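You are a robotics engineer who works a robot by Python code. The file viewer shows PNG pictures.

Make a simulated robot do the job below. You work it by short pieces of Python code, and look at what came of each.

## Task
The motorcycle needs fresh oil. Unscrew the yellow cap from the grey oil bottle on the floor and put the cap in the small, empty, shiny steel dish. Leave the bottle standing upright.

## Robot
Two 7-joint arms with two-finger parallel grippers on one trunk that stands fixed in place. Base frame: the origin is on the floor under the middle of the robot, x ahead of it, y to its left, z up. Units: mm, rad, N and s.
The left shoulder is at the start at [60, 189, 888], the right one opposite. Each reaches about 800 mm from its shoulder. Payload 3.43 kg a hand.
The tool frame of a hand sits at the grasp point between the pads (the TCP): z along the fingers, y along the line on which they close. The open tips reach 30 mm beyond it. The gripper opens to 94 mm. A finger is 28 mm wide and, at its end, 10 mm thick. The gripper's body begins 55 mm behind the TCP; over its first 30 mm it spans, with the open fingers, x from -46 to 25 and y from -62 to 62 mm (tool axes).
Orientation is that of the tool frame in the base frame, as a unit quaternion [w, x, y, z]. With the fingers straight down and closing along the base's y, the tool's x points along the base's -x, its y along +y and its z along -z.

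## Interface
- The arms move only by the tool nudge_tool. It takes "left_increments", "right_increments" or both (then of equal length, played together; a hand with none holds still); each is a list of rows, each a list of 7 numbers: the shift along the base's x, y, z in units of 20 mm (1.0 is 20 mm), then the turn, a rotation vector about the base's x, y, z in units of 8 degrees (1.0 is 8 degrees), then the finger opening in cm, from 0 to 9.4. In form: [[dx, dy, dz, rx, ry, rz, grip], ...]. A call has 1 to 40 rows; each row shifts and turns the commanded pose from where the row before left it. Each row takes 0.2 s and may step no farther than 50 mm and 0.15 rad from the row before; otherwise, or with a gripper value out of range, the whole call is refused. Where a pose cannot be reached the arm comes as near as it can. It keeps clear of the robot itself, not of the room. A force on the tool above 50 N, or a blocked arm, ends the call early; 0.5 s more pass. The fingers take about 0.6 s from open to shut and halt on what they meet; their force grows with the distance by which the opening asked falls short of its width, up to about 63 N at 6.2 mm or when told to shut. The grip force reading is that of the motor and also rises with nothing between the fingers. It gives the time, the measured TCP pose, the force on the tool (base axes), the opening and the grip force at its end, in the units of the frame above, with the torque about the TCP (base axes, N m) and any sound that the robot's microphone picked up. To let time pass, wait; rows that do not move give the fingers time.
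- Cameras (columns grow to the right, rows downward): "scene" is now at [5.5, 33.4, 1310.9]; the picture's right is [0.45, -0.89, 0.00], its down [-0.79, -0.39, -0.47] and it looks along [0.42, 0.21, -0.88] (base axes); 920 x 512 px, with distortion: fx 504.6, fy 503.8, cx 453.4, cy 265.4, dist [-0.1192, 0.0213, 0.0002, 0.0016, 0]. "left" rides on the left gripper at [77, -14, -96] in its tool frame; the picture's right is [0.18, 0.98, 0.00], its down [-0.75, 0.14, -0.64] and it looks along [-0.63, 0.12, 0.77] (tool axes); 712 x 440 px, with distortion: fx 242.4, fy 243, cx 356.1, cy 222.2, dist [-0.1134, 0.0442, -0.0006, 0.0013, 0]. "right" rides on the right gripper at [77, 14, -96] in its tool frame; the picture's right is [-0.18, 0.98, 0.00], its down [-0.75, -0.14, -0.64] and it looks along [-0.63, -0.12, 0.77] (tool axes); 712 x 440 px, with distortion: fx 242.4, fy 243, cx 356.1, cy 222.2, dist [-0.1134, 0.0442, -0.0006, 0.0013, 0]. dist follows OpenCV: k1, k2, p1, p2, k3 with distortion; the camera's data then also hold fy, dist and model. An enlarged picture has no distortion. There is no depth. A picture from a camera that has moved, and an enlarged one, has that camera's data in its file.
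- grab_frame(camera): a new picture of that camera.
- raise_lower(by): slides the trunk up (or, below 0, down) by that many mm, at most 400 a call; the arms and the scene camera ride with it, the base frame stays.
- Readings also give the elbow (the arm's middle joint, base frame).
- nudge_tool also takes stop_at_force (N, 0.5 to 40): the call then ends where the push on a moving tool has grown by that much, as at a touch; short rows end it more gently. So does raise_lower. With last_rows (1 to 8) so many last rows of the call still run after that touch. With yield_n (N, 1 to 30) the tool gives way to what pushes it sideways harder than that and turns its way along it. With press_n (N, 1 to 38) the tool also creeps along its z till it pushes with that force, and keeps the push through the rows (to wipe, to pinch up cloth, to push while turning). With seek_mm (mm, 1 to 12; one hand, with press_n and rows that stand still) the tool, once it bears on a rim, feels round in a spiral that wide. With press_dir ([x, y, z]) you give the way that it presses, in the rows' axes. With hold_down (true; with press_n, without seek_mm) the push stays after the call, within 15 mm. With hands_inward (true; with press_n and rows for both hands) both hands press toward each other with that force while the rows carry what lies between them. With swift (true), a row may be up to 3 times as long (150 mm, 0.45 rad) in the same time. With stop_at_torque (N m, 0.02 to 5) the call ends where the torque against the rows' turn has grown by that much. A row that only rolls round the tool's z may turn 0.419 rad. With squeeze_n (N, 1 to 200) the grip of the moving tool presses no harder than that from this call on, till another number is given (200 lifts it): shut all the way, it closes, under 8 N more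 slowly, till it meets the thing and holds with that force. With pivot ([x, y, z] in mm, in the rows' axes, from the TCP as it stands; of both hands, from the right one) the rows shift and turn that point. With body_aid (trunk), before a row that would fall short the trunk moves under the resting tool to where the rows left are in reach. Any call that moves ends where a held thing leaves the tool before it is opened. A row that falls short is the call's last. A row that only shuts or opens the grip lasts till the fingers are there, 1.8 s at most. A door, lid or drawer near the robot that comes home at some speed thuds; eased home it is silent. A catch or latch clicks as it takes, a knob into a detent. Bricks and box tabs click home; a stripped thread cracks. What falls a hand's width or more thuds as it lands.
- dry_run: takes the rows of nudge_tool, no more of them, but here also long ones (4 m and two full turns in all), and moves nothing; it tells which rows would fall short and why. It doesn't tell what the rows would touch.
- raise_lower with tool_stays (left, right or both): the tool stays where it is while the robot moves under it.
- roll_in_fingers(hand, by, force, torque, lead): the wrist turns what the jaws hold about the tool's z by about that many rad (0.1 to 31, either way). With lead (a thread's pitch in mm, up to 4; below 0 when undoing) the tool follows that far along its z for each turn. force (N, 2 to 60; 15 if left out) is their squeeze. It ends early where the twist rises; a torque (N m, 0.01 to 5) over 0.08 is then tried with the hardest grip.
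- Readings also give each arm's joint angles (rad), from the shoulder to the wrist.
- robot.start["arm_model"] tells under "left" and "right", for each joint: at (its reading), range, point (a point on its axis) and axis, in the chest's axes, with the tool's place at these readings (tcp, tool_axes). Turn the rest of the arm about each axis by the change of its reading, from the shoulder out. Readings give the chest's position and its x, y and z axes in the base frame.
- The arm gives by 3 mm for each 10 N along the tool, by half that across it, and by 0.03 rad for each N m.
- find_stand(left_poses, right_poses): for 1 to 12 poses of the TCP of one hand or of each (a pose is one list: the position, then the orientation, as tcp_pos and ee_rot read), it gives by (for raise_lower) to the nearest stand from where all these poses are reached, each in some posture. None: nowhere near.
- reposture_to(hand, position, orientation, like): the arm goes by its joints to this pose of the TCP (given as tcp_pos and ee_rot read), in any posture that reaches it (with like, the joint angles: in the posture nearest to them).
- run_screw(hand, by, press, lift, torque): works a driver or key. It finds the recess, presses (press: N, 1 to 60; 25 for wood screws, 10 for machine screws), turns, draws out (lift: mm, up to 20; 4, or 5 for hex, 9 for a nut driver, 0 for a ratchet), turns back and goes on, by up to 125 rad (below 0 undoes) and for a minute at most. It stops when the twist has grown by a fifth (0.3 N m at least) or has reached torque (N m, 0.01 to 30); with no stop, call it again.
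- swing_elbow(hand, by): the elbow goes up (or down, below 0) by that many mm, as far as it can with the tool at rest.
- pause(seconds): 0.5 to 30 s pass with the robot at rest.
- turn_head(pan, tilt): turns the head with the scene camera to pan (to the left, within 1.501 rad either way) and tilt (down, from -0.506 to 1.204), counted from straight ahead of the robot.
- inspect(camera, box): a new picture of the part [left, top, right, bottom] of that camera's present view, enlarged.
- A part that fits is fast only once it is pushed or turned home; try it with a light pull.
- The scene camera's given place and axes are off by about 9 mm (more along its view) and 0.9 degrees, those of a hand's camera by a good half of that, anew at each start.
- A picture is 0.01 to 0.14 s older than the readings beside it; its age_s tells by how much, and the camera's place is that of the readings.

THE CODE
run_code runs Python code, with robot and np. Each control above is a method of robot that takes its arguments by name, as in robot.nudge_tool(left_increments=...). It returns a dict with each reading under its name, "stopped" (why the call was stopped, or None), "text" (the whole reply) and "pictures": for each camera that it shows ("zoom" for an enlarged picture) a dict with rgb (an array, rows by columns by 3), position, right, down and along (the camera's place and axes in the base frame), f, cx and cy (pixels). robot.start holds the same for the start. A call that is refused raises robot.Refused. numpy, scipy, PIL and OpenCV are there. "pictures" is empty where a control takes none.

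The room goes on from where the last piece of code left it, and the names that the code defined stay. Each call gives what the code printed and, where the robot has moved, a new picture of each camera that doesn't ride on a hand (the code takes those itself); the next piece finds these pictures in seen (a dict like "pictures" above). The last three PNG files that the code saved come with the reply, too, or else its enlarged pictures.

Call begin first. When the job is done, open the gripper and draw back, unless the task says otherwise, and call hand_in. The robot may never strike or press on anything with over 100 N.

Request:
begin()

```text
The code runs in /workdir/runs/start0.
time_s: 0.0
left_tcp_pos: [261.8, 377.6, 430.3]
left_ee_rot: [0.0, 0.0, 1.0, -0.001]
left_ft_force: [-0.3, 0.6, -0.2]
left_wrist_torque: [0.0, -0.03, 0.03]
left_opening: 94.4
left_finger_force: 0.1
left_joint angles: [0.75, 0.791, 1.168, 1.21, -0.003, -0.028, -0.749]
left_elbow: [240.8, 354.7, 908.9]
right_tcp_pos: [493.0, 10.3, 351.5]
right_ee_rot: [-0.001, 0.0, 1.0, -0.001]
right_ft_force: [-0.1, 0.3, -0.4]
right_wrist_torque: [0.01, 0.01, -0.02]
right_opening: 94.1
right_finger_force: 0.0
right_joint angles: [-0.431, 1.881, 0.005, 0.635, 0.0, 0.62, 0.431]
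right_elbow: [323.8, -67.4, 760.6]
trunk travel left (down, up): [-460.0, 530.0]
chest position: [1.9, 1.4, 889.2]
chest axes: [[1.0, -0.0002, -0.0017], [0.0002, 1.0, -0.0014], [0.0017, 0.0014, 1.0]]
head pan, tilt: [0.464, 1.077]
at 0 s; pictures: scene
```

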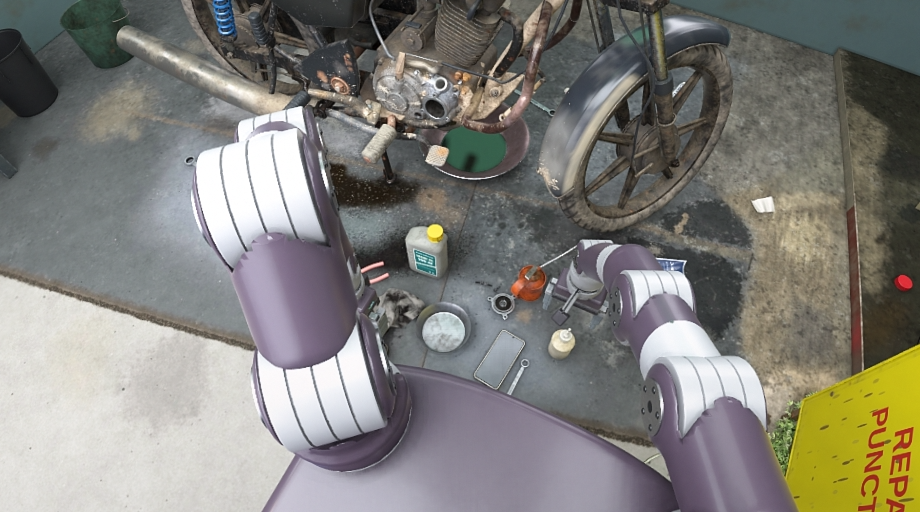

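```python
import json
from PIL import Image
s=robot.start
print({k:(v if k not in('pictures','text') else None) for k,v in s.items()})
p=s['pictures']['scene']
print({k:v for k,v in p.items() if k!='rgb'})
z=robot.inspect(camera='scene',box=[340,190,640,400])
print(z['text'])
Image.fromarray(z['pictures']['zoom']['rgb']).save('z.png')
for c in ['left','right']:
    r=robot.grab_frame(camera=c)
    print(r['text'])
    Image.fromarray(r['pictures'][c]['rgb']).save(c+'.png')
    print({k:v for k,v in r['pictures'][c].items() if k!='rgb'})
```

```text
{'stopped': None, 'text': None, 'time_s': 0.0, 'left_tcp_pos': [261.8, 377.6, 430.3], 'left_ee_rot': [0.0, 0.0, 1.0, -0.001], 'left_ft_force': [-0.3, 0.6, -0.2], 'left_wrist_torque': [0.0, -0.03, 0.03], 'left_opening': 94.4, 'left_finger_force': 0.1, 'left_joint angles': [0.75, 0.791, 1.168, 1.21, -0.003, -0.028, -0.749], 'left_elbow': [240.8, 354.7, 908.9], 'right_tcp_pos': [493.0, 10.3, 351.5], 'right_ee_rot': [-0.001, 0.0, 1.0, -0.001], 'right_ft_force': [-0.1, 0.3, -0.4], 'right_wrist_torque': [0.01, 0.01, -0.02], 'right_opening': 94.1, 'right_finger_force': 0.0, 'right_joint angles': [-0.431, 1.881, 0.005, 0.635, 0.0, 0.62, 0.431], 'right_elbow': [323.8, -67.4, 760.6], 'trunk travel left (down, up)': [-460.0, 530.0], 'chest position': [1.9, 1.4, 889.2], 'chest axes': [[1.0, -0.0002, -0.0017], [0.0002, 1.0, -0.0014], [0.0017, 0.0014, 1.0]], 'head pan, tilt': [0.464, 1.077], 'pictures': None, 'arm_model': {'left': {'at': [0.75084, 0.79133, 1.1671, 1.21021, -0.00297, -0.02793, -0.74805], 'range': [[-2.25147, 2.25147], [-0.31416, 2.70526], [-0.45379, 1.65806], [0.03491, 2.56563], [-2.86234, 2.86234], [-2.00713, 0.95993], [-3.00197, 3.00197]], 'point': [[58.6, 187.7, -99.2], [58.5, 187.6, 0.8], [140.8, 264.5, 112.6], [238.9,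 355.9, 20.8], [262.6, 378.1, -66.6], [259.3, 375.0, -250.5], [259.5, 375.1, -320.5]], 'axis': [[-0.0017, -0.0014, 1.0], [-0.6822, 0.7311, -0.0002], [-0.6822, 0.7311, -0.0002], [-0.6822, 0.7311, -0.0002], [0.0181, 0.0171, 0.9997], [-0.68, 0.7332, -0.0002], [-0.0024, -0.0019, 1.0]], 'slides': [False, False, False, False, False, False, False], 'tcp': [259.8, 375.4, -455.5], 'tool_axes': [[-1.0, 0.0002, -0.0024], [0.0002, 1.0, 0.0019], [0.0024, 0.0019, -1.0]]}, 'right': {'at': [-0.4311, 1.88077, 0.00524, 0.63478, 0.0, 0.61977, 0.43127], 'range': [[-2.25147, 2.25147], [-0.31416, 2.70526], [-0.45379, 1.65806], [0.03491, 2.56563], [-2.86234, 2.86234], [-2.00713, 0.95993], [-3.00197, 3.00197]], 'point': [[58.6, -189.9, -99.8], [58.5, -190.1, 0.2], [195.9, -126.8, -47.9], [323.4, -68.1, -129.7], [394.9, -35.2, -179.8], [492.3, 9.7, -329.2], [492.5, 9.8, -399.2]], 'axis': [[0.0017, 0.0014, -1.0], [-0.4179, 0.9085, 0.0005], [-0.4179, 0.9085, 0.0005], [-0.4179, 0.9085, 0.0005], [0.5298, 0.2442, -0.8122], [-0.4179, 0.9085, 0.0005], [0.0026, 0.0017, -1.0]], 'slides': [False, False, False, False, False, False, False], 'tcp': [492.8, 10.0, -534.2], 'tool_axes': [[-1.0, 0.0001, -0.0026], [0.0001, 1.0, 0.0017], [0.0026, 0.0017, -1.0]]}}}
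{'position': array([   5.5,   33.4, 1310.9]), 'right': array([ 4.469e-01, -8.946e-01,  5.000e-04]), 'down': array([-0.7888, -0.3943, -0.4714]), 'along': array([ 0.4219,  0.2103, -0.8819]), 'f': 504.6, 'cx': 453.4, 'cy': 265.4, 'fy': 503.8, 'dist': array([-0.1192,  0.0213,  0.0002,  0.0016,  0.    ]), 'model': 'radial', 'age_s': 0.046}
2.38 times; it has an f, cx and cy of its own
taken
{'position': array([184.3, 362. , 527.4]), 'right': array([-1.844e-01,  9.829e-01, -5.000e-04]), 'down': array([0.753 , 0.1416, 0.6427]), 'along': array([ 0.6317,  0.1182, -0.7661]), 'f': 242.4, 'cx': 356.1, 'cy': 222.2, 'fy': 243.0, 'dist': array([-0.1134,  0.0442, -0.0006,  0.0013,  0.    ]), 'model': 'radial', 'age_s': 0.049}
taken
{'position': array([417.3,  24.7, 446.9]), 'right': array([ 1.846e-01,  9.829e-01, -8.000e-04]), 'down': array([ 0.7537, -0.141 ,  0.6419]), 'along': array([ 0.6307, -0.1191, -0.7668]), 'f': 242.4, 'cx': 356.1, 'cy': 222.2, 'fy': 243.0, 'dist': array([-0.1134,  0.0442, -0.0006,  0.0013,  0.    ]), 'model': 'radial', 'age_s': 0.044}
at 0 s; pictures: z.png, left.png, right.png
```

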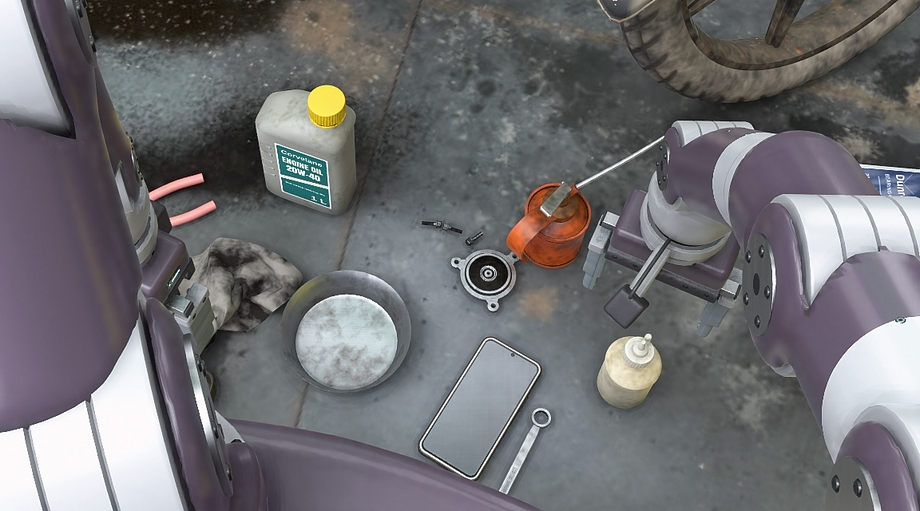

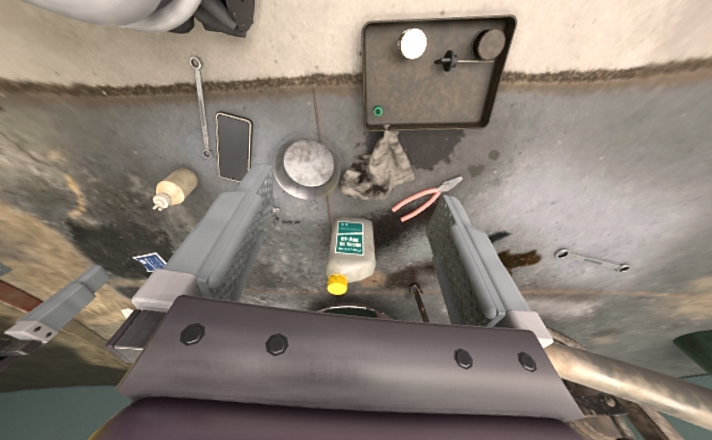

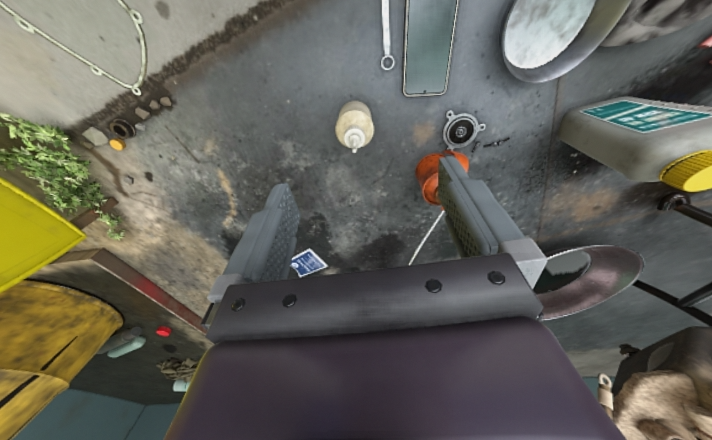

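```python
import cv2
from scipy.spatial.transform import Rotation as Rot
def ray(p,u,v):
    if 'dist' in p and p['dist'] is not None and np.any(np.array(p['dist'])!=0):
        K=np.array([[p['f'],0,p['cx']],[0,p.get('fy',p['f']),p['cy']],[0,0,1]])
        x,y=cv2.undistortPointsIter(np.array([[[u,v]]],float),K,np.array(p['dist'],float),None,None,(3,100,1e-9))[0,0]
    else:
        x=(u-p['cx'])/p['f'];y=(v-p['cy'])/p.get('fy',p['f'])
    d=x*np.array(p['right'])+y*np.array(p['down'])+np.array(p['along'])
    return np.array(p['position'],float),d/np.linalg.norm(d)
def atz(p,u,v,z):
    o,d=ray(p,u,v);return o+d*(z-o[2])/d[2]
def tri(*obs):
    A=np.zeros((3,3));b=np.zeros(3)
    rs=[ray(*o) for o in obs]
    for o,d in rs:
        M=np.eye(3)-np.outer(d,d);A+=M;b+=M@o
    X=np.linalg.solve(A,b)
    return X.round(1),[round(float(np.linalg.norm(np.cross(X-o,d))),1) for o,d in rs]
def proj(p,X):
    X=np.atleast_2d(np.array(X,float))-p['position']
    c=np.stack([X@p['right'],X@p['down'],X@p['along']],1)
    K=np.array([[p['f'],0,p['cx']],[0,p.get('fy',p['f']),p['cy']],[0,0,1]])
    d=np.array(p['dist'],float) if 'dist' in p else np.zeros(5)
    return cv2.projectPoints(c,np.zeros(3),np.zeros(3),K,d)[0][:,0]
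def zoom(cam,box,name=None):
    p=robot.inspect(camera=cam,box=[int(b) for b in box])['pictures']['zoom']
    if name: Image.fromarray(p['rgb']).save(name)
    return p
def grab(cam,name=None):
    p=robot.grab_frame(camera=cam)['pictures'][cam]
    if name: Image.fromarray(p['rgb']).save(name)
    return p
zs=zoom('scene',[380,210,480,290],'a.png')
zl=zoom('left',[300,200,400,310],'b.png')
zr=zoom('right',[540,60,712,220],'c.png')
for q in (zs,zl,zr): print(q['rgb'].shape,{k:v for k,v in q.items() if k!='rgb'})
```

```text
(511, 920, 3) {'position': array([   5.5,   33.4, 1310.9]), 'right': array([ 4.469e-01, -8.946e-01,  5.000e-04]), 'down': array([-0.7888, -0.3943, -0.4714]), 'along': array([ 0.4219,  0.2103, -0.8819]), 'f': 3205.4, 'cx': 609.7, 'cy': 354.2, 'age_s': 0.046}
(443, 712, 3) {'position': array([184.3, 362. , 527.4]), 'right': array([-1.844e-01,  9.829e-01, -5.000e-04]), 'down': array([0.753 , 0.1416, 0.6427]), 'along': array([ 0.6317,  0.1182, -0.7661]), 'f': 960.2, 'cx': 381.0, 'cy': 88.1, 'age_s': 0.049}
(443, 712, 3) {'position': array([417.3,  24.7, 446.9]), 'right': array([ 1.846e-01,  9.829e-01, -8.000e-04]), 'down': array([ 0.7537, -0.141 ,  0.6419]), 'along': array([ 0.6307, -0.1191, -0.7668]), 'f': 624.4, 'cx': -363.4, 'cy': 447.3, 'age_s': 0.044}
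at 0 s; pictures: a.png, b.png, c.png
```

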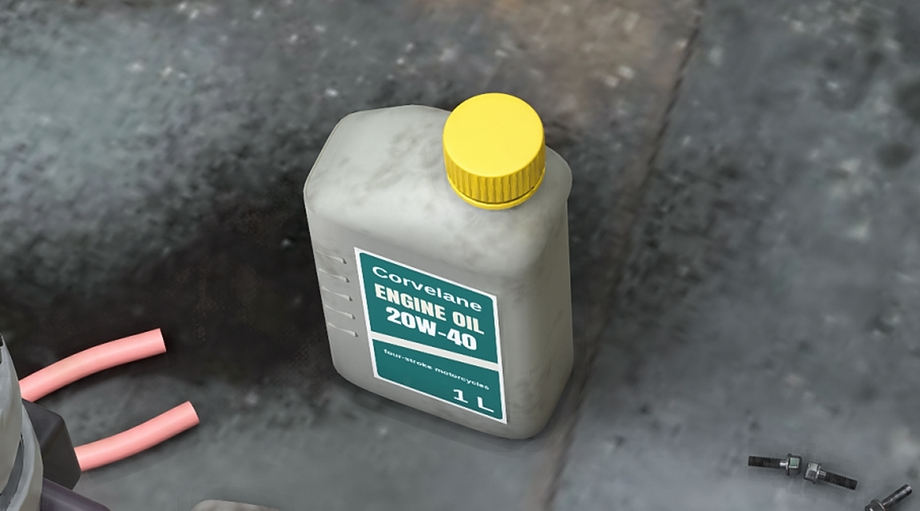

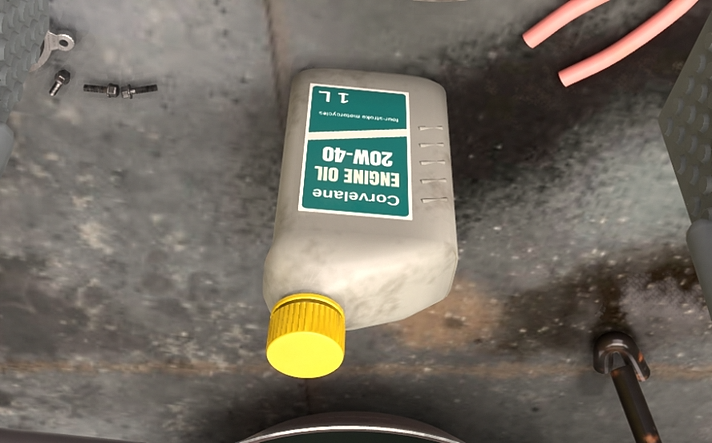

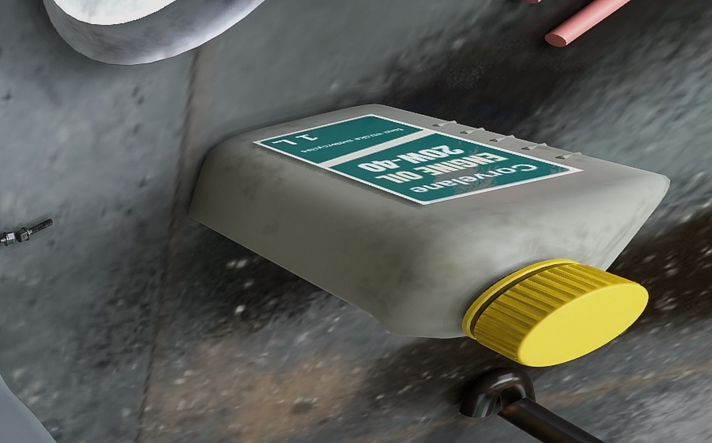

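```python
print('cap',tri((zs,494,135),(zl,305,354),(zr,583,324)))
print('label TL',tri((zs,355,247),(zl,412,220),(zr,583,170)))
print('label TR',tri((zs,496,296),(zl,299,210),(zr,421,206)))
print('label BR',tri((zs,507,424),(zl,310,83),(zr,254,142)))
print('label BL',tri((zs,374,376),(zl,408,92),(zr,372,114)))
print('cap L-R',tri((zl,305,354),(zr,583,324)))
print('cap S-R',tri((zs,494,135),(zr,583,324)))
print('cap S-L',tri((zs,494,135),(zl,305,354)))
for uv in [(443,135),(545,135)]: print(atz(zs,*uv,217))
for uv in [(266,354),(344,354)]: print(atz(zl,*uv,217))
zs2=zoom('scene',[400,280,500,370],'a.png')
zl2=zoom('left',[250,120,370,220],'b.png')
zl3=zoom('left',[340,0,540,140],'c.png')
```

```text
cap (array([610.9, 390.5, 218.5]), [15.1, 17.4, 6.1])
label TL (array([578.4, 442.6, 143.9]), [17.9, 17.9, 6.6])
label TR (array([584.1, 378.5, 142.9]), [17.6, 17.1, 5.4])
label BR (array([582. , 377.6,  32.7]), [19.9, 17.0, 5.3])
label BL (array([577.7, 442.4,  32. ]), [20.0, 17.5, 6.3])
cap L-R (array([626. , 401.7, 213.7]), [8.3, 8.3])
cap S-R (array([603.9, 379.5, 218.2]), [6.5, 6.5])
cap S-L (array([589.7, 387.2, 241.3]), [14.1, 14.1])
[588.18280706 398.7527037  217.        ]
[606.50226163 362.10968388 217.        ]
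[639.45563899 382.95154878 217.        ]
[631.5181114  425.09163491 217.        ]
at 0 s; pictures: a.png, b.png, c.png
```

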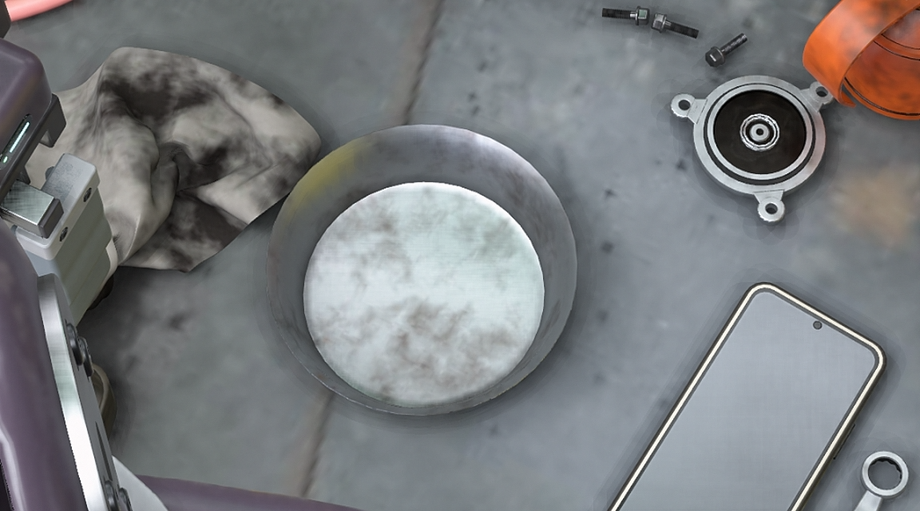

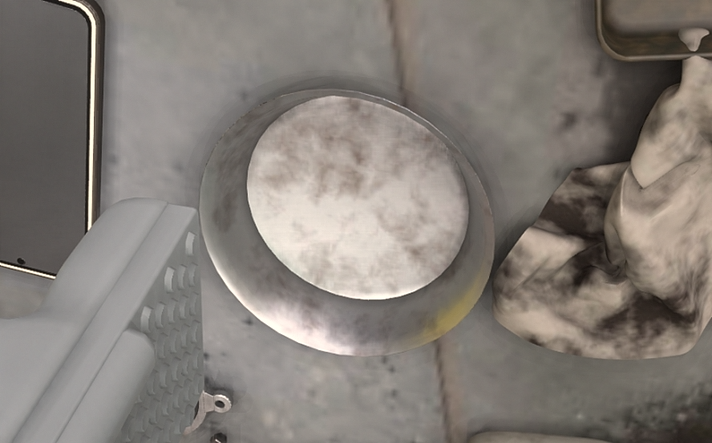

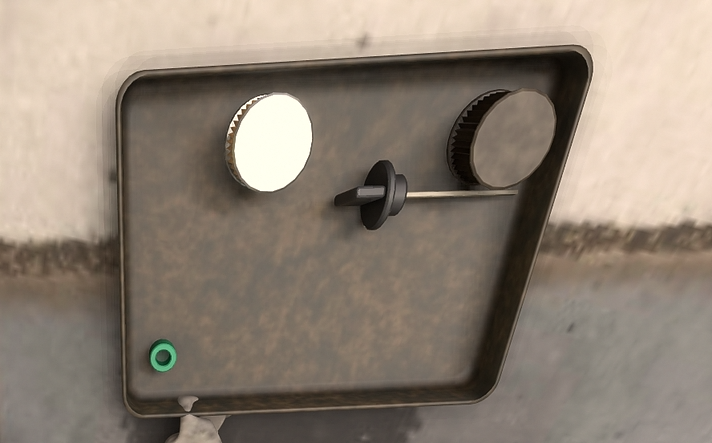

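```python
S=dict(robot.start)
def upd(r):
    global S
    for k,v in r.items():
        if k not in('pictures',): S[k]=v
    return r
def q2R(q): return Rot.from_quat([q[1],q[2],q[3],q[0]]).as_matrix()
def R2q(R):
    x,y,z,w=Rot.from_matrix(R).as_quat(); return [float(w),float(x),float(y),float(z)]
def pose(h): return np.array(S[h+'_tcp_pos'],float),q2R(S[h+'_ee_rot'])
def show(r=None):
    print('t',S['time_s'],'stopped',S.get('stopped'),'chest',S['chest position'])
    for h in('left','right'):
        p,R=pose(h)
        print(h,p,'z',R[:,2].round(3),'y',R[:,1].round(3),'F',S[h+'_ft_force'],'T',S[h+'_wrist_torque'],'open',S[h+'_opening'],'gf',S[h+'_finger_force'],'q',S[h+'_joint angles'],'elb',S[h+'_elbow'])
G={'left':9.4,'right':9.4}
def mkrows(h,p1,R1=None,grip=None,step=30,astep=0.12,n=None,p0=None,R0=None):
    a,b=pose(h)
    p0=a if p0 is None else p0; R0=b if R0 is None else R0
    if R1 is None:R1=R0
    d=np.array(p1,float)-p0; w=Rot.from_matrix(R1@R0.T).as_rotvec()
    if n is None: n=max(1,int(np.ceil(max(np.linalg.norm(d)/step,np.linalg.norm(w)/astep))))
    g=G[h] if grip is None else grip
    return [list(map(float,np.r_[d/n/20,np.degrees(w)/n/8,g])) for _ in range(n)]
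def run(h,rows,**kw):
    r=None
    for i in range(0,len(rows),40):
        r=upd(robot.nudge_tool(**{h+'_increments':rows[i:i+40]},**kw))
        G[h]=rows[min(i+39,len(rows)-1)][6]
        if r['stopped']: print('STOP',r['stopped']);break
    return r
def move(h,p1,R1=None,grip=None,step=30,astep=0.12,n=None,**kw):
    return run(h,mkrows(h,p1,R1,grip,step,astep,n),**kw)
def dry(h,p1,R1=None,**kw):
    r=robot.dry_run(**{h+'_increments':mkrows(h,p1,R1,**kw)[:40]}); return r['text']
AM=robot.start['arm_model']
def fk(h,q,allpts=False):
    m=AM[h];R=np.eye(3);t=np.zeros(3);pts=[]
    for i in range(7):
        a=np.array(m['axis'][i]);a=a/np.linalg.norm(a);p=np.array(m['point'][i])
        pts.append(R@p+t)
        Ri=Rot.from_rotvec(a*(q[i]-m['at'][i])).as_matrix()
        t=R@(p-Ri@p)+t;R=R@Ri
    P=R@np.array(m['tcp'])+t;RR=R@np.array(m['tool_axes']).T
    return (P,RR,np.array(pts)) if allpts else (P,RR)
Rdown=np.array([[-1,0,0],[0,1,0],[0,0,-1.]]).T
def Rz(a): return Rot.from_euler('z',a,degrees=True).as_matrix()
def Ry(a): return Rot.from_euler('y',a,degrees=True).as_matrix()
def Rx(a): return Rot.from_euler('x',a,degrees=True).as_matrix()
np.set_printoptions(suppress=True,precision=3,linewidth=160)
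for h in AM:
    P=np.array(AM[h]['point']+[AM[h]['tcp']]);print(np.linalg.norm(np.diff(P,axis=0),axis=1))
r=upd(robot.turn_head(pan=-0.3,tilt=1.1)); print(r['text']); h1=grab('scene','a.png')
r=upd(robot.turn_head(pan=1.2,tilt=1.0)); h2=grab('scene','b.png')
r=upd(robot.turn_head(pan=0.35,tilt=1.0))
```

```text
[100.    158.701 162.496  93.238 183.956  70.    135.001]
[100.    158.743 162.46   93.299 183.911  70.    135.   ]
time_s: 1.5
left_tcp_pos: [261.3, 377.6, 430.2]
left_ee_rot: [0.0, 0.0, 1.0, -0.001]
left_ft_force: [1.1, -0.1, -0.1]
left_wrist_torque: [-0.01, 0.03, 0.01]
left_opening: 94.4
left_finger_force: 0.1
left_joint angles: [0.752, 0.792, 1.168, 1.21, -0.003, -0.026, -0.749]
left_elbow: [238.6, 357.0, 908.5]
right_tcp_pos: [492.6, 10.4, 351.5]
right_ee_rot: [-0.001, 0.0, 1.0, -0.001]
right_ft_force: [0.4, -0.6, -0.1]
right_wrist_torque: [-0.02, -0.01, -0.01]
right_opening: 94.1
right_finger_force: 0.0
right_joint angles: [-0.431, 1.881, 0.005, 0.635, 0.0, 0.621, 0.433]
right_elbow: [323.8, -67.4, 760.6]
trunk travel left (down, up): [-460.0, 530.0]
chest position: [1.9, 1.4, 889.2]
chest axes: [[1.0, 0.0, -0.0017], [0.0, 1.0, -0.0014], [0.0017, 0.0014, 1.0]]
head pan, tilt: [-0.298, 1.098]
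at 5 s; pictures: scene, a.png, b.png
```

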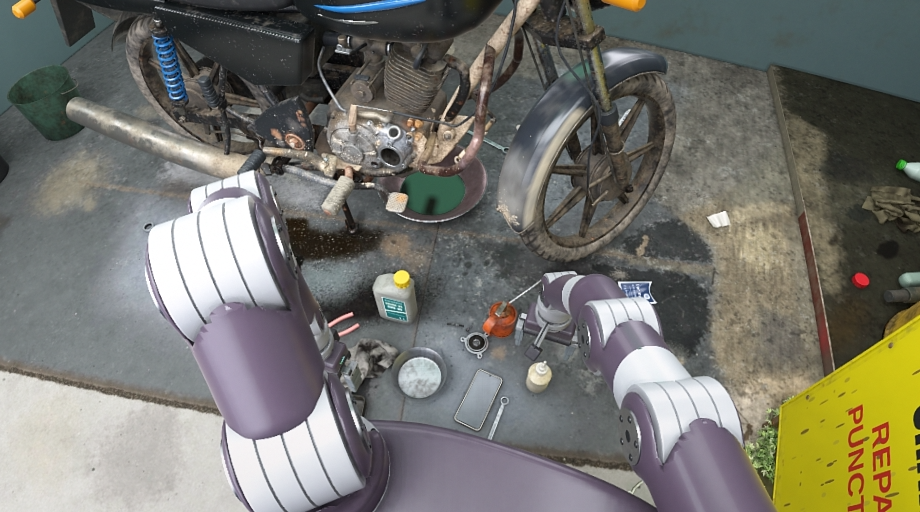

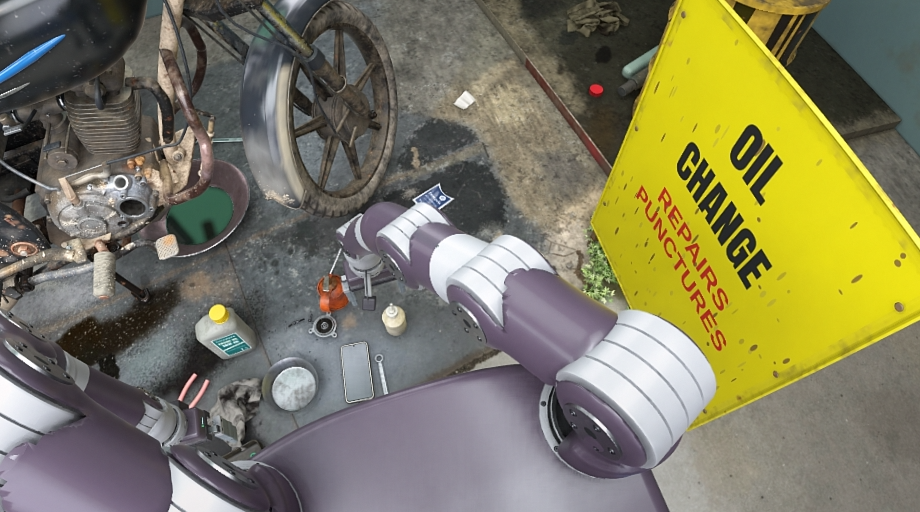

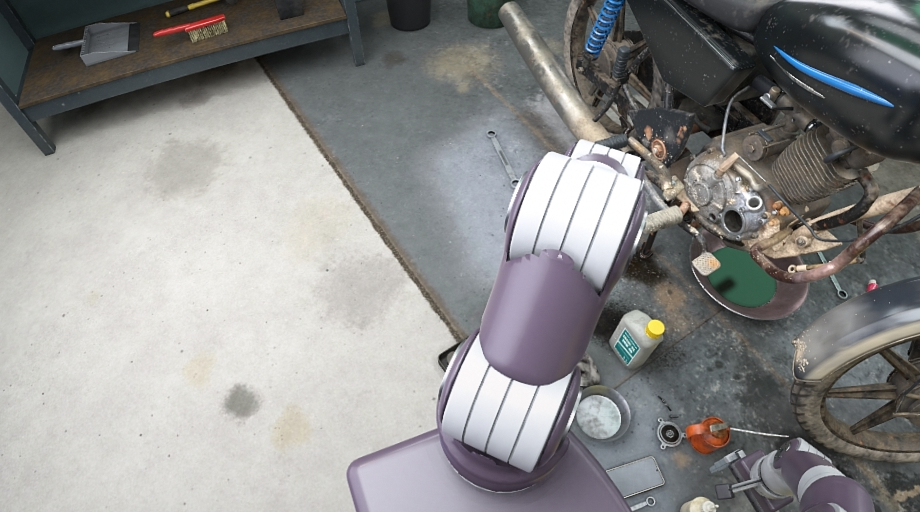

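```python
print(atz(p,378,142,280),atz(p,437,155,280),atz(p,550,180,300))
CAL={'left':[],'right':[]}
def snap(h,name=None):
    r=upd(robot.pause(seconds=0.5))
    pic=grab(h,name)
    CAL[h].append((pic,)+pose(h))
    return pic
snap('left')
for i,(P,R) in enumerate([((400,400,420),Rdown),((480,380,400),Rz(20)@Rdown),((440,470,400),Rz(-25)@Rdown),((430,280,410),Rz(40)@Rdown)]):
    r=move('left',P,R); snap('left','l%d.png'%i); show()
```

```text
[745.881 630.316 280.   ] [775.601 466.123 280.   ] [816.349 166.135 300.   ]
t 8.2 stopped None chest [2.3, 1.4, 888.7]
left [400.4 397.5 420.5] z [ 0.    -0.002 -1.   ] y [ 0.     1.    -0.002] F [-0.6, 0.8, -0.7] T [0.02, -0.01, -0.01] open 94.4 gf 0.0 q [0.552, 1.115, 0.784, 0.929, 0.002, 0.316, -0.553] elb [301.9, 332.9, 873.6]
right [492.7  10.4 351.4] z [-0.002 -0.002 -1.   ] y [-0.     1.    -0.002] F [0.3, 0.2, 0.7] T [0.0, 0.0, 0.01] open 94.1 gf 0.0 q [-0.431, 1.876, 0.009, 0.641, -0.002, 0.618, 0.433] elb [323.8, -67.4, 760.6]
t 9.7 stopped None chest [2.4, 0.1, 887.4]
left [479.1 380.7 400.5] z [-0.001  0.006 -1.   ] y [-0.339  0.941  0.006] F [0.7, 0.0, 0.2] T [0.01, 0.02, -0.02] open 94.4 gf 0.2 q [0.429, 1.414, 0.532, 0.66, -0.012, 0.532, -0.073] elb [325.1, 310.5, 819.4]
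right [492.7  10.3 351.4] z [-0.002 -0.002 -1.   ] y [-0.     1.    -0.002] F [0.1, -0.1, 0.1] T [-0.01, -0.02, -0.02] open 94.1 gf 0.0 q [-0.431, 1.874, 0.009, 0.642, -0.002, 0.616, 0.433] elb [327.1, -68.5, 759.4]
t 12.1 stopped None chest [2.3, 0.4, 887.4]
left [439.6 471.5 399.1] z [ 0.  0. -1.] y [0.42  0.908 0.   ] F [-1.0, -0.3, 0.7] T [0.01, -0.01, -0.03] open 94.4 gf 0.2 q [0.639, 1.477, 0.464, 0.618, 0.002, 0.581, -1.075] elb [295.6, 363.5, 813.0]
right [492.7  10.4 351.4] z [-0.002 -0.002 -1.   ] y [-0.     1.    -0.002] F [0.2, -0.3, -0.6] T [0.01, 0.0, -0.02] open 94.1 gf 0.0 q [-0.431, 1.874, 0.009, 0.641, -0.002, 0.618, 0.433] elb [327.1, -68.5, 759.4]
t 15.0 stopped None chest [2.3, -0.1, 887.4]
left [431.  279.  410.6] z [-0.002 -0.005 -1.   ] y [-0.644  0.765 -0.002] F [0.0, -0.3, -0.3] T [0.01, -0.01, 0.0] open 94.4 gf 0.0 q [0.241, 1.119, 0.794, 0.977, 0.007, 0.25, 0.452] elb [335.0, 255.5, 873.6]
right [492.7  10.3 351.4] z [-0.002 -0.002 -1.   ] y [-0.     1.    -0.002] F [0.0, 0.1, 0.3] T [0.0, 0.04, 0.03] open 94.1 gf 0.2 q [-0.433, 1.874, 0.009, 0.641, -0.002, 0.618, 0.435] elb [327.1, -68.5, 759.4]
at 15 s; pictures: scene, l1.png, l2.png, l3.png
```

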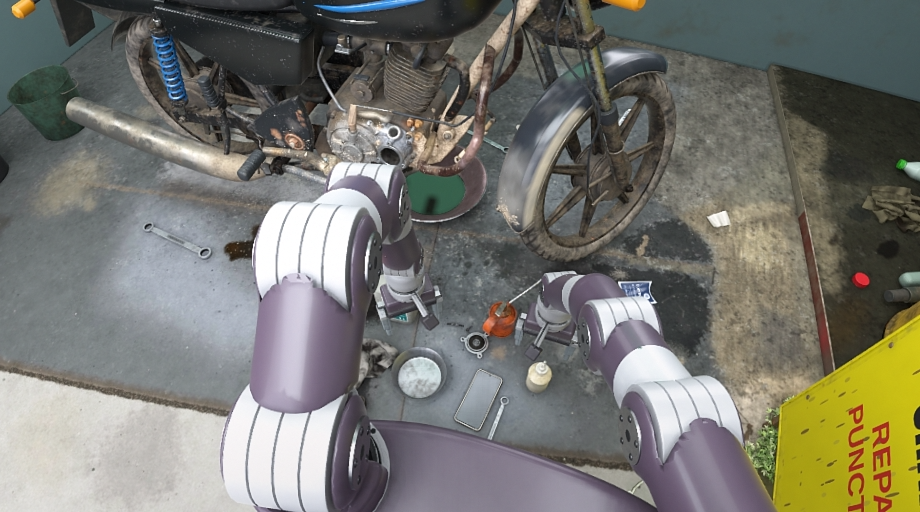

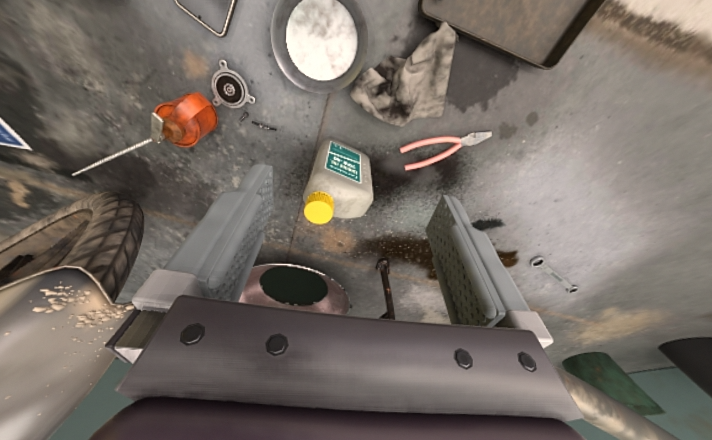

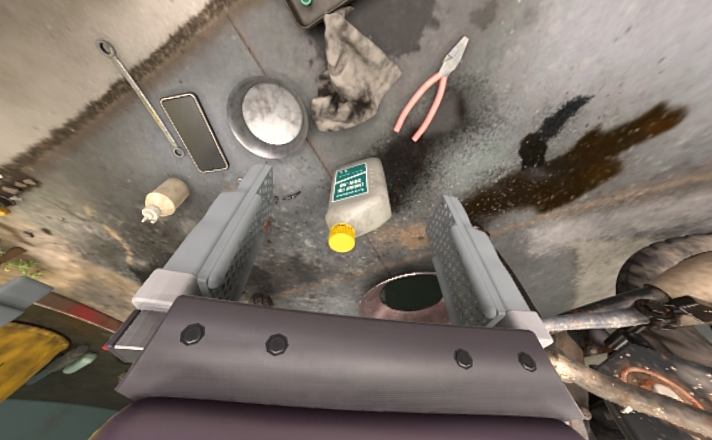

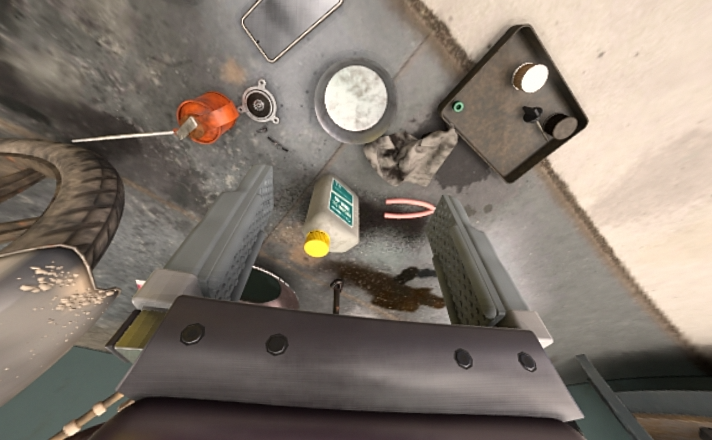

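```python
for i,(P,R) in enumerate([((480,330,400),Rz(15)@Ry(-20)@Rdown),((420,360,400),Rz(10)@Rx(18)@Rdown),((400,400,410),Rz(0)@Rx(-15)@Ry(12)@Rdown),((400,400,420),Rz(70)@Rdown)]):
    r=move('left',P,R); snap('left')
r=move('left',(380,400,430),Rz(20)@Rdown); snap('left')
def ortho(pic,x0=100,x1=900,y0=-200,y1=800,s=1.0,z=0):
    xs=np.arange(x1,x0,-s);ys=np.arange(y1,y0,-s)
    X,Y=np.meshgrid(xs,ys,indexing='ij')
    P=np.stack([X.ravel(),Y.ravel(),np.full(X.size,z)],1)-pic['position']
    c=np.stack([P@pic['right'],P@pic['down'],P@pic['along']],1)
    x=c[:,0]/c[:,2];y=c[:,1]/c[:,2];r2=x*x+y*y
    d=pic.get('dist',np.zeros(5))
    k=1+d[0]*r2+d[1]*r2**2
    xd=x*k+2*d[2]*x*y+d[3]*(r2+2*x*x);yd=y*k+d[2]*(r2+2*y*y)+2*d[3]*x*y
    u=(pic['f']*xd+pic['cx']);v=(pic.get('fy',pic['f'])*yd+pic['cy'])
    bad=(c[:,2]<1)|(r2>4);u[bad]=-9;v[bad]=-9
    u=u.reshape(X.shape).astype(np.float32);v=v.reshape(X.shape).astype(np.float32)
    return cv2.remap(pic['rgb'],u,v,cv2.INTER_CUBIC),u,v
def matches(cal,**kw):
    sift=cv2.SIFT_create(4000,contrastThreshold=0.015);F=[]
    for pic,_,_ in cal:
        im,u,v=ortho(pic,**kw)
        m=((u>5)&(u<706)&(v>5)&(v<285)).astype(np.uint8)*255
        k,d=sift.detectAndCompute(cv2.cvtColor(im,cv2.COLOR_RGB2GRAY),m)
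        pts=np.array([a.pt for a in k],np.float32)
        uv=np.stack([cv2.remap(w,pts[:,:1].copy(),pts[:,1:].copy(),cv2.INTER_LINEAR)[:,0] for w in(u,v)],1)
        F.append((pts,uv,d))
    M=[];bf=cv2.BFMatcher()
    for i in range(len(F)):
        for j in range(i):
            for a,b in bf.knnMatch(F[i][2],F[j][2],k=2):
                if a.distance<0.7*b.distance and np.linalg.norm(F[i][0][a.queryIdx]-F[j][0][a.trainIdx])<40:
                    M.append((i,j,*F[i][1][a.queryIdx],*F[j][1][a.trainIdx]))
    return np.array(M)
M=matches(CAL['left']);print(M.shape)
from scipy.optimize import least_squares
def corr(pic,x):
    Rc=np.stack([pic['right'],pic['down'],pic['along']],1)
    q=dict(pic);q['position']=pic['position']+Rc@x[:3]
    R2=Rc@Rot.from_rotvec(x[3:6]).as_matrix()
    q['right'],q['down'],q['along']=R2.T;return q
def calib(cal,M):
    pic=cal[0][0];K=np.array([[pic['f'],0,pic['cx']],[0,pic['fy'],pic['cy']],[0,0,1]])
    und=lambda a:np.c_[cv2.undistortPointsIter(a.reshape(-1,1,2).astype(float),K,pic['dist'],None,None,(3,100,1e-9))[:,0],np.ones(len(a))]
    n1=und(M[:,2:4]);n2=und(M[:,4:6]);I=M[:,0].astype(int);J=M[:,1].astype(int)
    def res(x):
        ps=[corr(c[0],x) for c in cal]
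        O=np.array([q['position'] for q in ps]);RR=np.array([np.stack([q['right'],q['down'],q['along']],1) for q in ps])
        d1=np.einsum('nij,nj->ni',RR[I],n1);d2=np.einsum('nij,nj->ni',RR[J],n2)
        a=O[I]+d1*((x[6]-O[I][:,2])/d1[:,2])[:,None];b=O[J]+d2*((x[6]-O[J][:,2])/d2[:,2])[:,None]
        return np.r_[(a-b)[:,:2].ravel(),x[:3]/3,x[3:6]/0.005,x[6]*3]
    r0=res(np.zeros(7))
    o=least_squares(res,np.zeros(7),loss='cauchy',f_scale=1.5,x_scale=[1,1,1,.002,.002,.002,1])
    print('med before',np.median(abs(r0)),'after',np.median(abs(o.fun)),o.x[:3],np.degrees(o.x[3:6]),o.x[6])
    return o.x
XC={'left':calib(CAL['left'],M)}
def capc(pic):
    hsv=cv2.cvtColor(pic['rgb'],cv2.COLOR_RGB2HSV)
    m=((hsv[...,0]>18)&(hsv[...,0]<36)&(hsv[...,1]>130)&(hsv[...,2]>150)).astype(np.uint8)
    return m
ims=[ortho(corr(c[0],XC['left']))[0] for c in CAL['left']]
Image.fromarray(np.median(np.array(ims),0).astype(np.uint8)).save('a.png')
```

```text
(15821, 6)
med before 3.3703646718798836 after 1.0440286210014165 [ 0.725 -7.264  6.905] [ 0.248 -0.121 -0.076] 4.9997740732161295
at 26 s; pictures: scene, a.png
```

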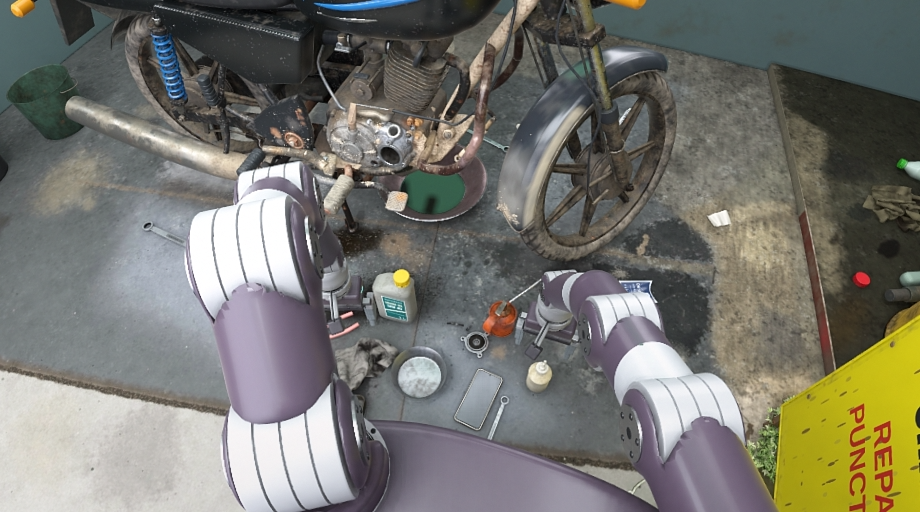

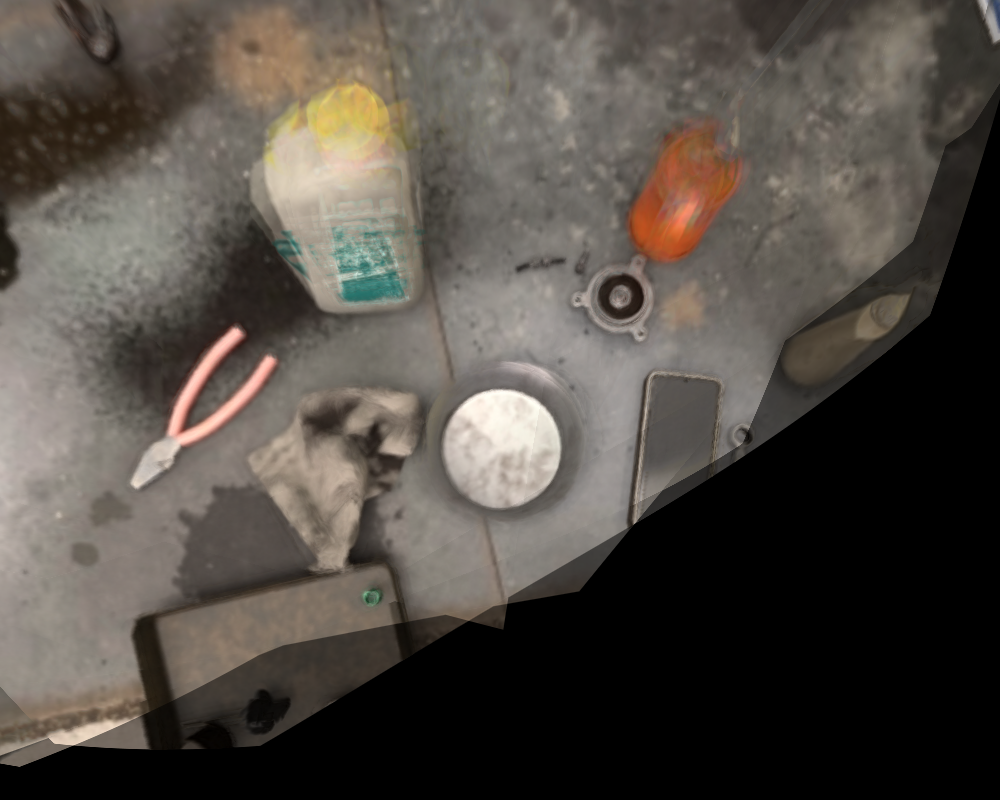

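```python
def virt(pic,X,f=1200,n=300,up=(0,0,1)):
    o=pic['position'];a=np.array(X,float)-o;a/=np.linalg.norm(a)
    r=np.cross(a,up);r/=np.linalg.norm(r);d=np.cross(a,r)
    U,V=np.meshgrid(np.arange(n),np.arange(n))
    D=(U.ravel()[:,None]-n/2)/f*r+(V.ravel()[:,None]-n/2)/f*d+a
    uv=proj(pic,o+D*100).astype(np.float32)
    im=cv2.remap(pic['rgb'],uv[:,0].reshape(n,n),uv[:,1].reshape(n,n),cv2.INTER_CUBIC)
    return dict(rgb=im,position=o,right=r,down=d,along=a,f=f,cx=n/2,cy=n/2)
LP=[corr(c[0],XC['left']) for c in CAL['left']]
V=[virt(q,(622,405,210),f=1500,n=240) for q in LP]
obs=[]
for v in V:
    m=capc(v);ys,xs=np.nonzero(m)
    if len(xs): 
        w=xs.max()-xs.min()+1; cx=(xs.max()+xs.min())/2
        o,d=ray(v,cx,ys.min())
        rad=w/2; s=abs(d[2])
        obs.append((v,cx,ys.min()+rad*s)); print(w,w/1500*np.linalg.norm(o-[622,405,210]))
print(tri(*obs))
Image.fromarray(np.vstack([np.hstack([v['rgb'] for v in V[i:i+5]]) for i in(0,5)])).save('a.png')
```

```text
123 44.11348368011518
155 43.464302557401346
182 42.952908284996575
167 43.200369762790466
154 43.04392883756811
185 44.39895926332827
168 44.235011630730725
162 44.42991143375378
165 42.44575416812669
149 43.68870100106062
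(array([617.7, 401. , 214.5]), [0.3, 0.2, 0.8, 0.8, 1.2, 0.8, 0.7, 1.7, 0.2, 0.7])
at 26 s; pictures: a.png
```

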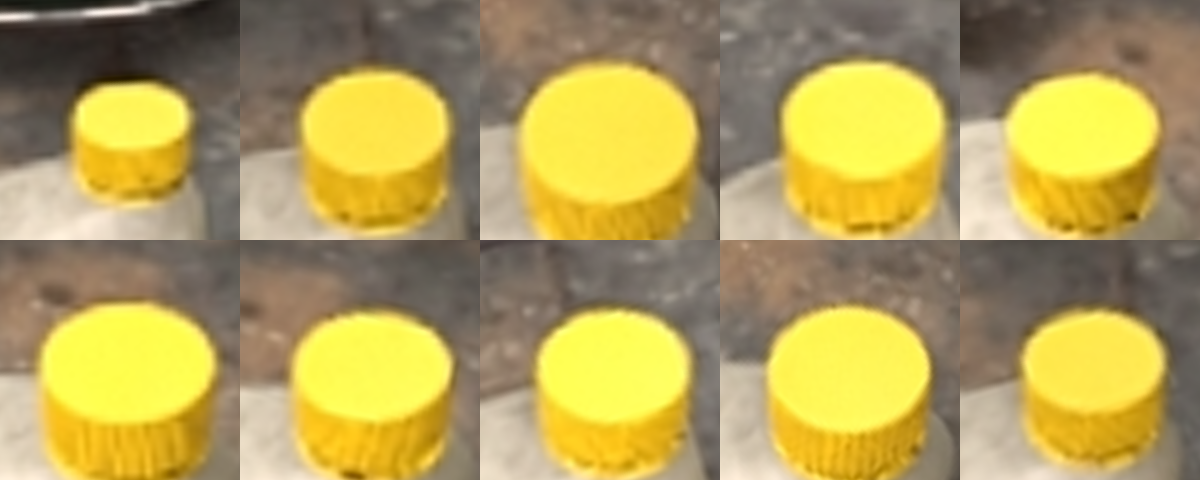

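```python
V=[virt(q,(605,425,110),f=900,n=460) for q in LP]
Image.fromarray(np.vstack([np.hstack([V[i]['rgb'] for i in ii]) for ii in((1,2,3),(4,5,8))])).save('a.png')
def labelquad(v):
    hsv=cv2.cvtColor(v['rgb'],cv2.COLOR_RGB2HSV)
    m=((hsv[...,0]>70)&(hsv[...,0]<100)&(hsv[...,1]>70)).astype(np.uint8)
    m=cv2.morphologyEx(m,cv2.MORPH_CLOSE,np.ones((21,21),np.uint8))
    n,l,st,ce=cv2.connectedComponentsWithStats(m)
    k=1+np.argmin([np.linalg.norm(c-[230,260])+(1e3 if s[4]<500 else 0) for c,s in zip(ce[1:],st[1:])])
    h=cv2.convexHull(np.argwhere(l==k)[:,::-1].astype(np.float32))
    for e in np.arange(1,20,.5):
        a=cv2.approxPolyDP(h,e,True)[:,0]
        if len(a)==4:break
    a=a[np.argsort(a[:,1])];t=a[:2][np.argsort(a[:2,0])];b=a[2:][np.argsort(a[2:,0])]
    return np.r_[t,b]
Q=[labelquad(v) for v in V]
for k in range(4): print(tri(*[(v,*q[k]) for v,q in zip(V,Q) if len(q)==4]))
```

```text
(array([584.5, 449.4, 132.4]), [1.0, 1.2, 1.3, 0.9, 1.2, 1.5, 1.4, 1.0, 0.4, 1.3])
(array([586.8, 391.6, 134.7]), [0.6, 0.5, 0.9, 1.0, 1.3, 1.1, 1.2, 1.3, 0.6, 1.1])
(array([584.1, 449.2,  31.5]), [1.1, 1.0, 2.0, 1.3, 1.6, 0.9, 1.4, 1.0, 0.4, 1.0])
(array([586.7, 392. ,  34.1]), [0.7, 0.9, 1.2, 0.4, 0.7, 0.3, 1.6, 1.4, 0.1, 0.3])
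at 26 s; pictures: a.png
```

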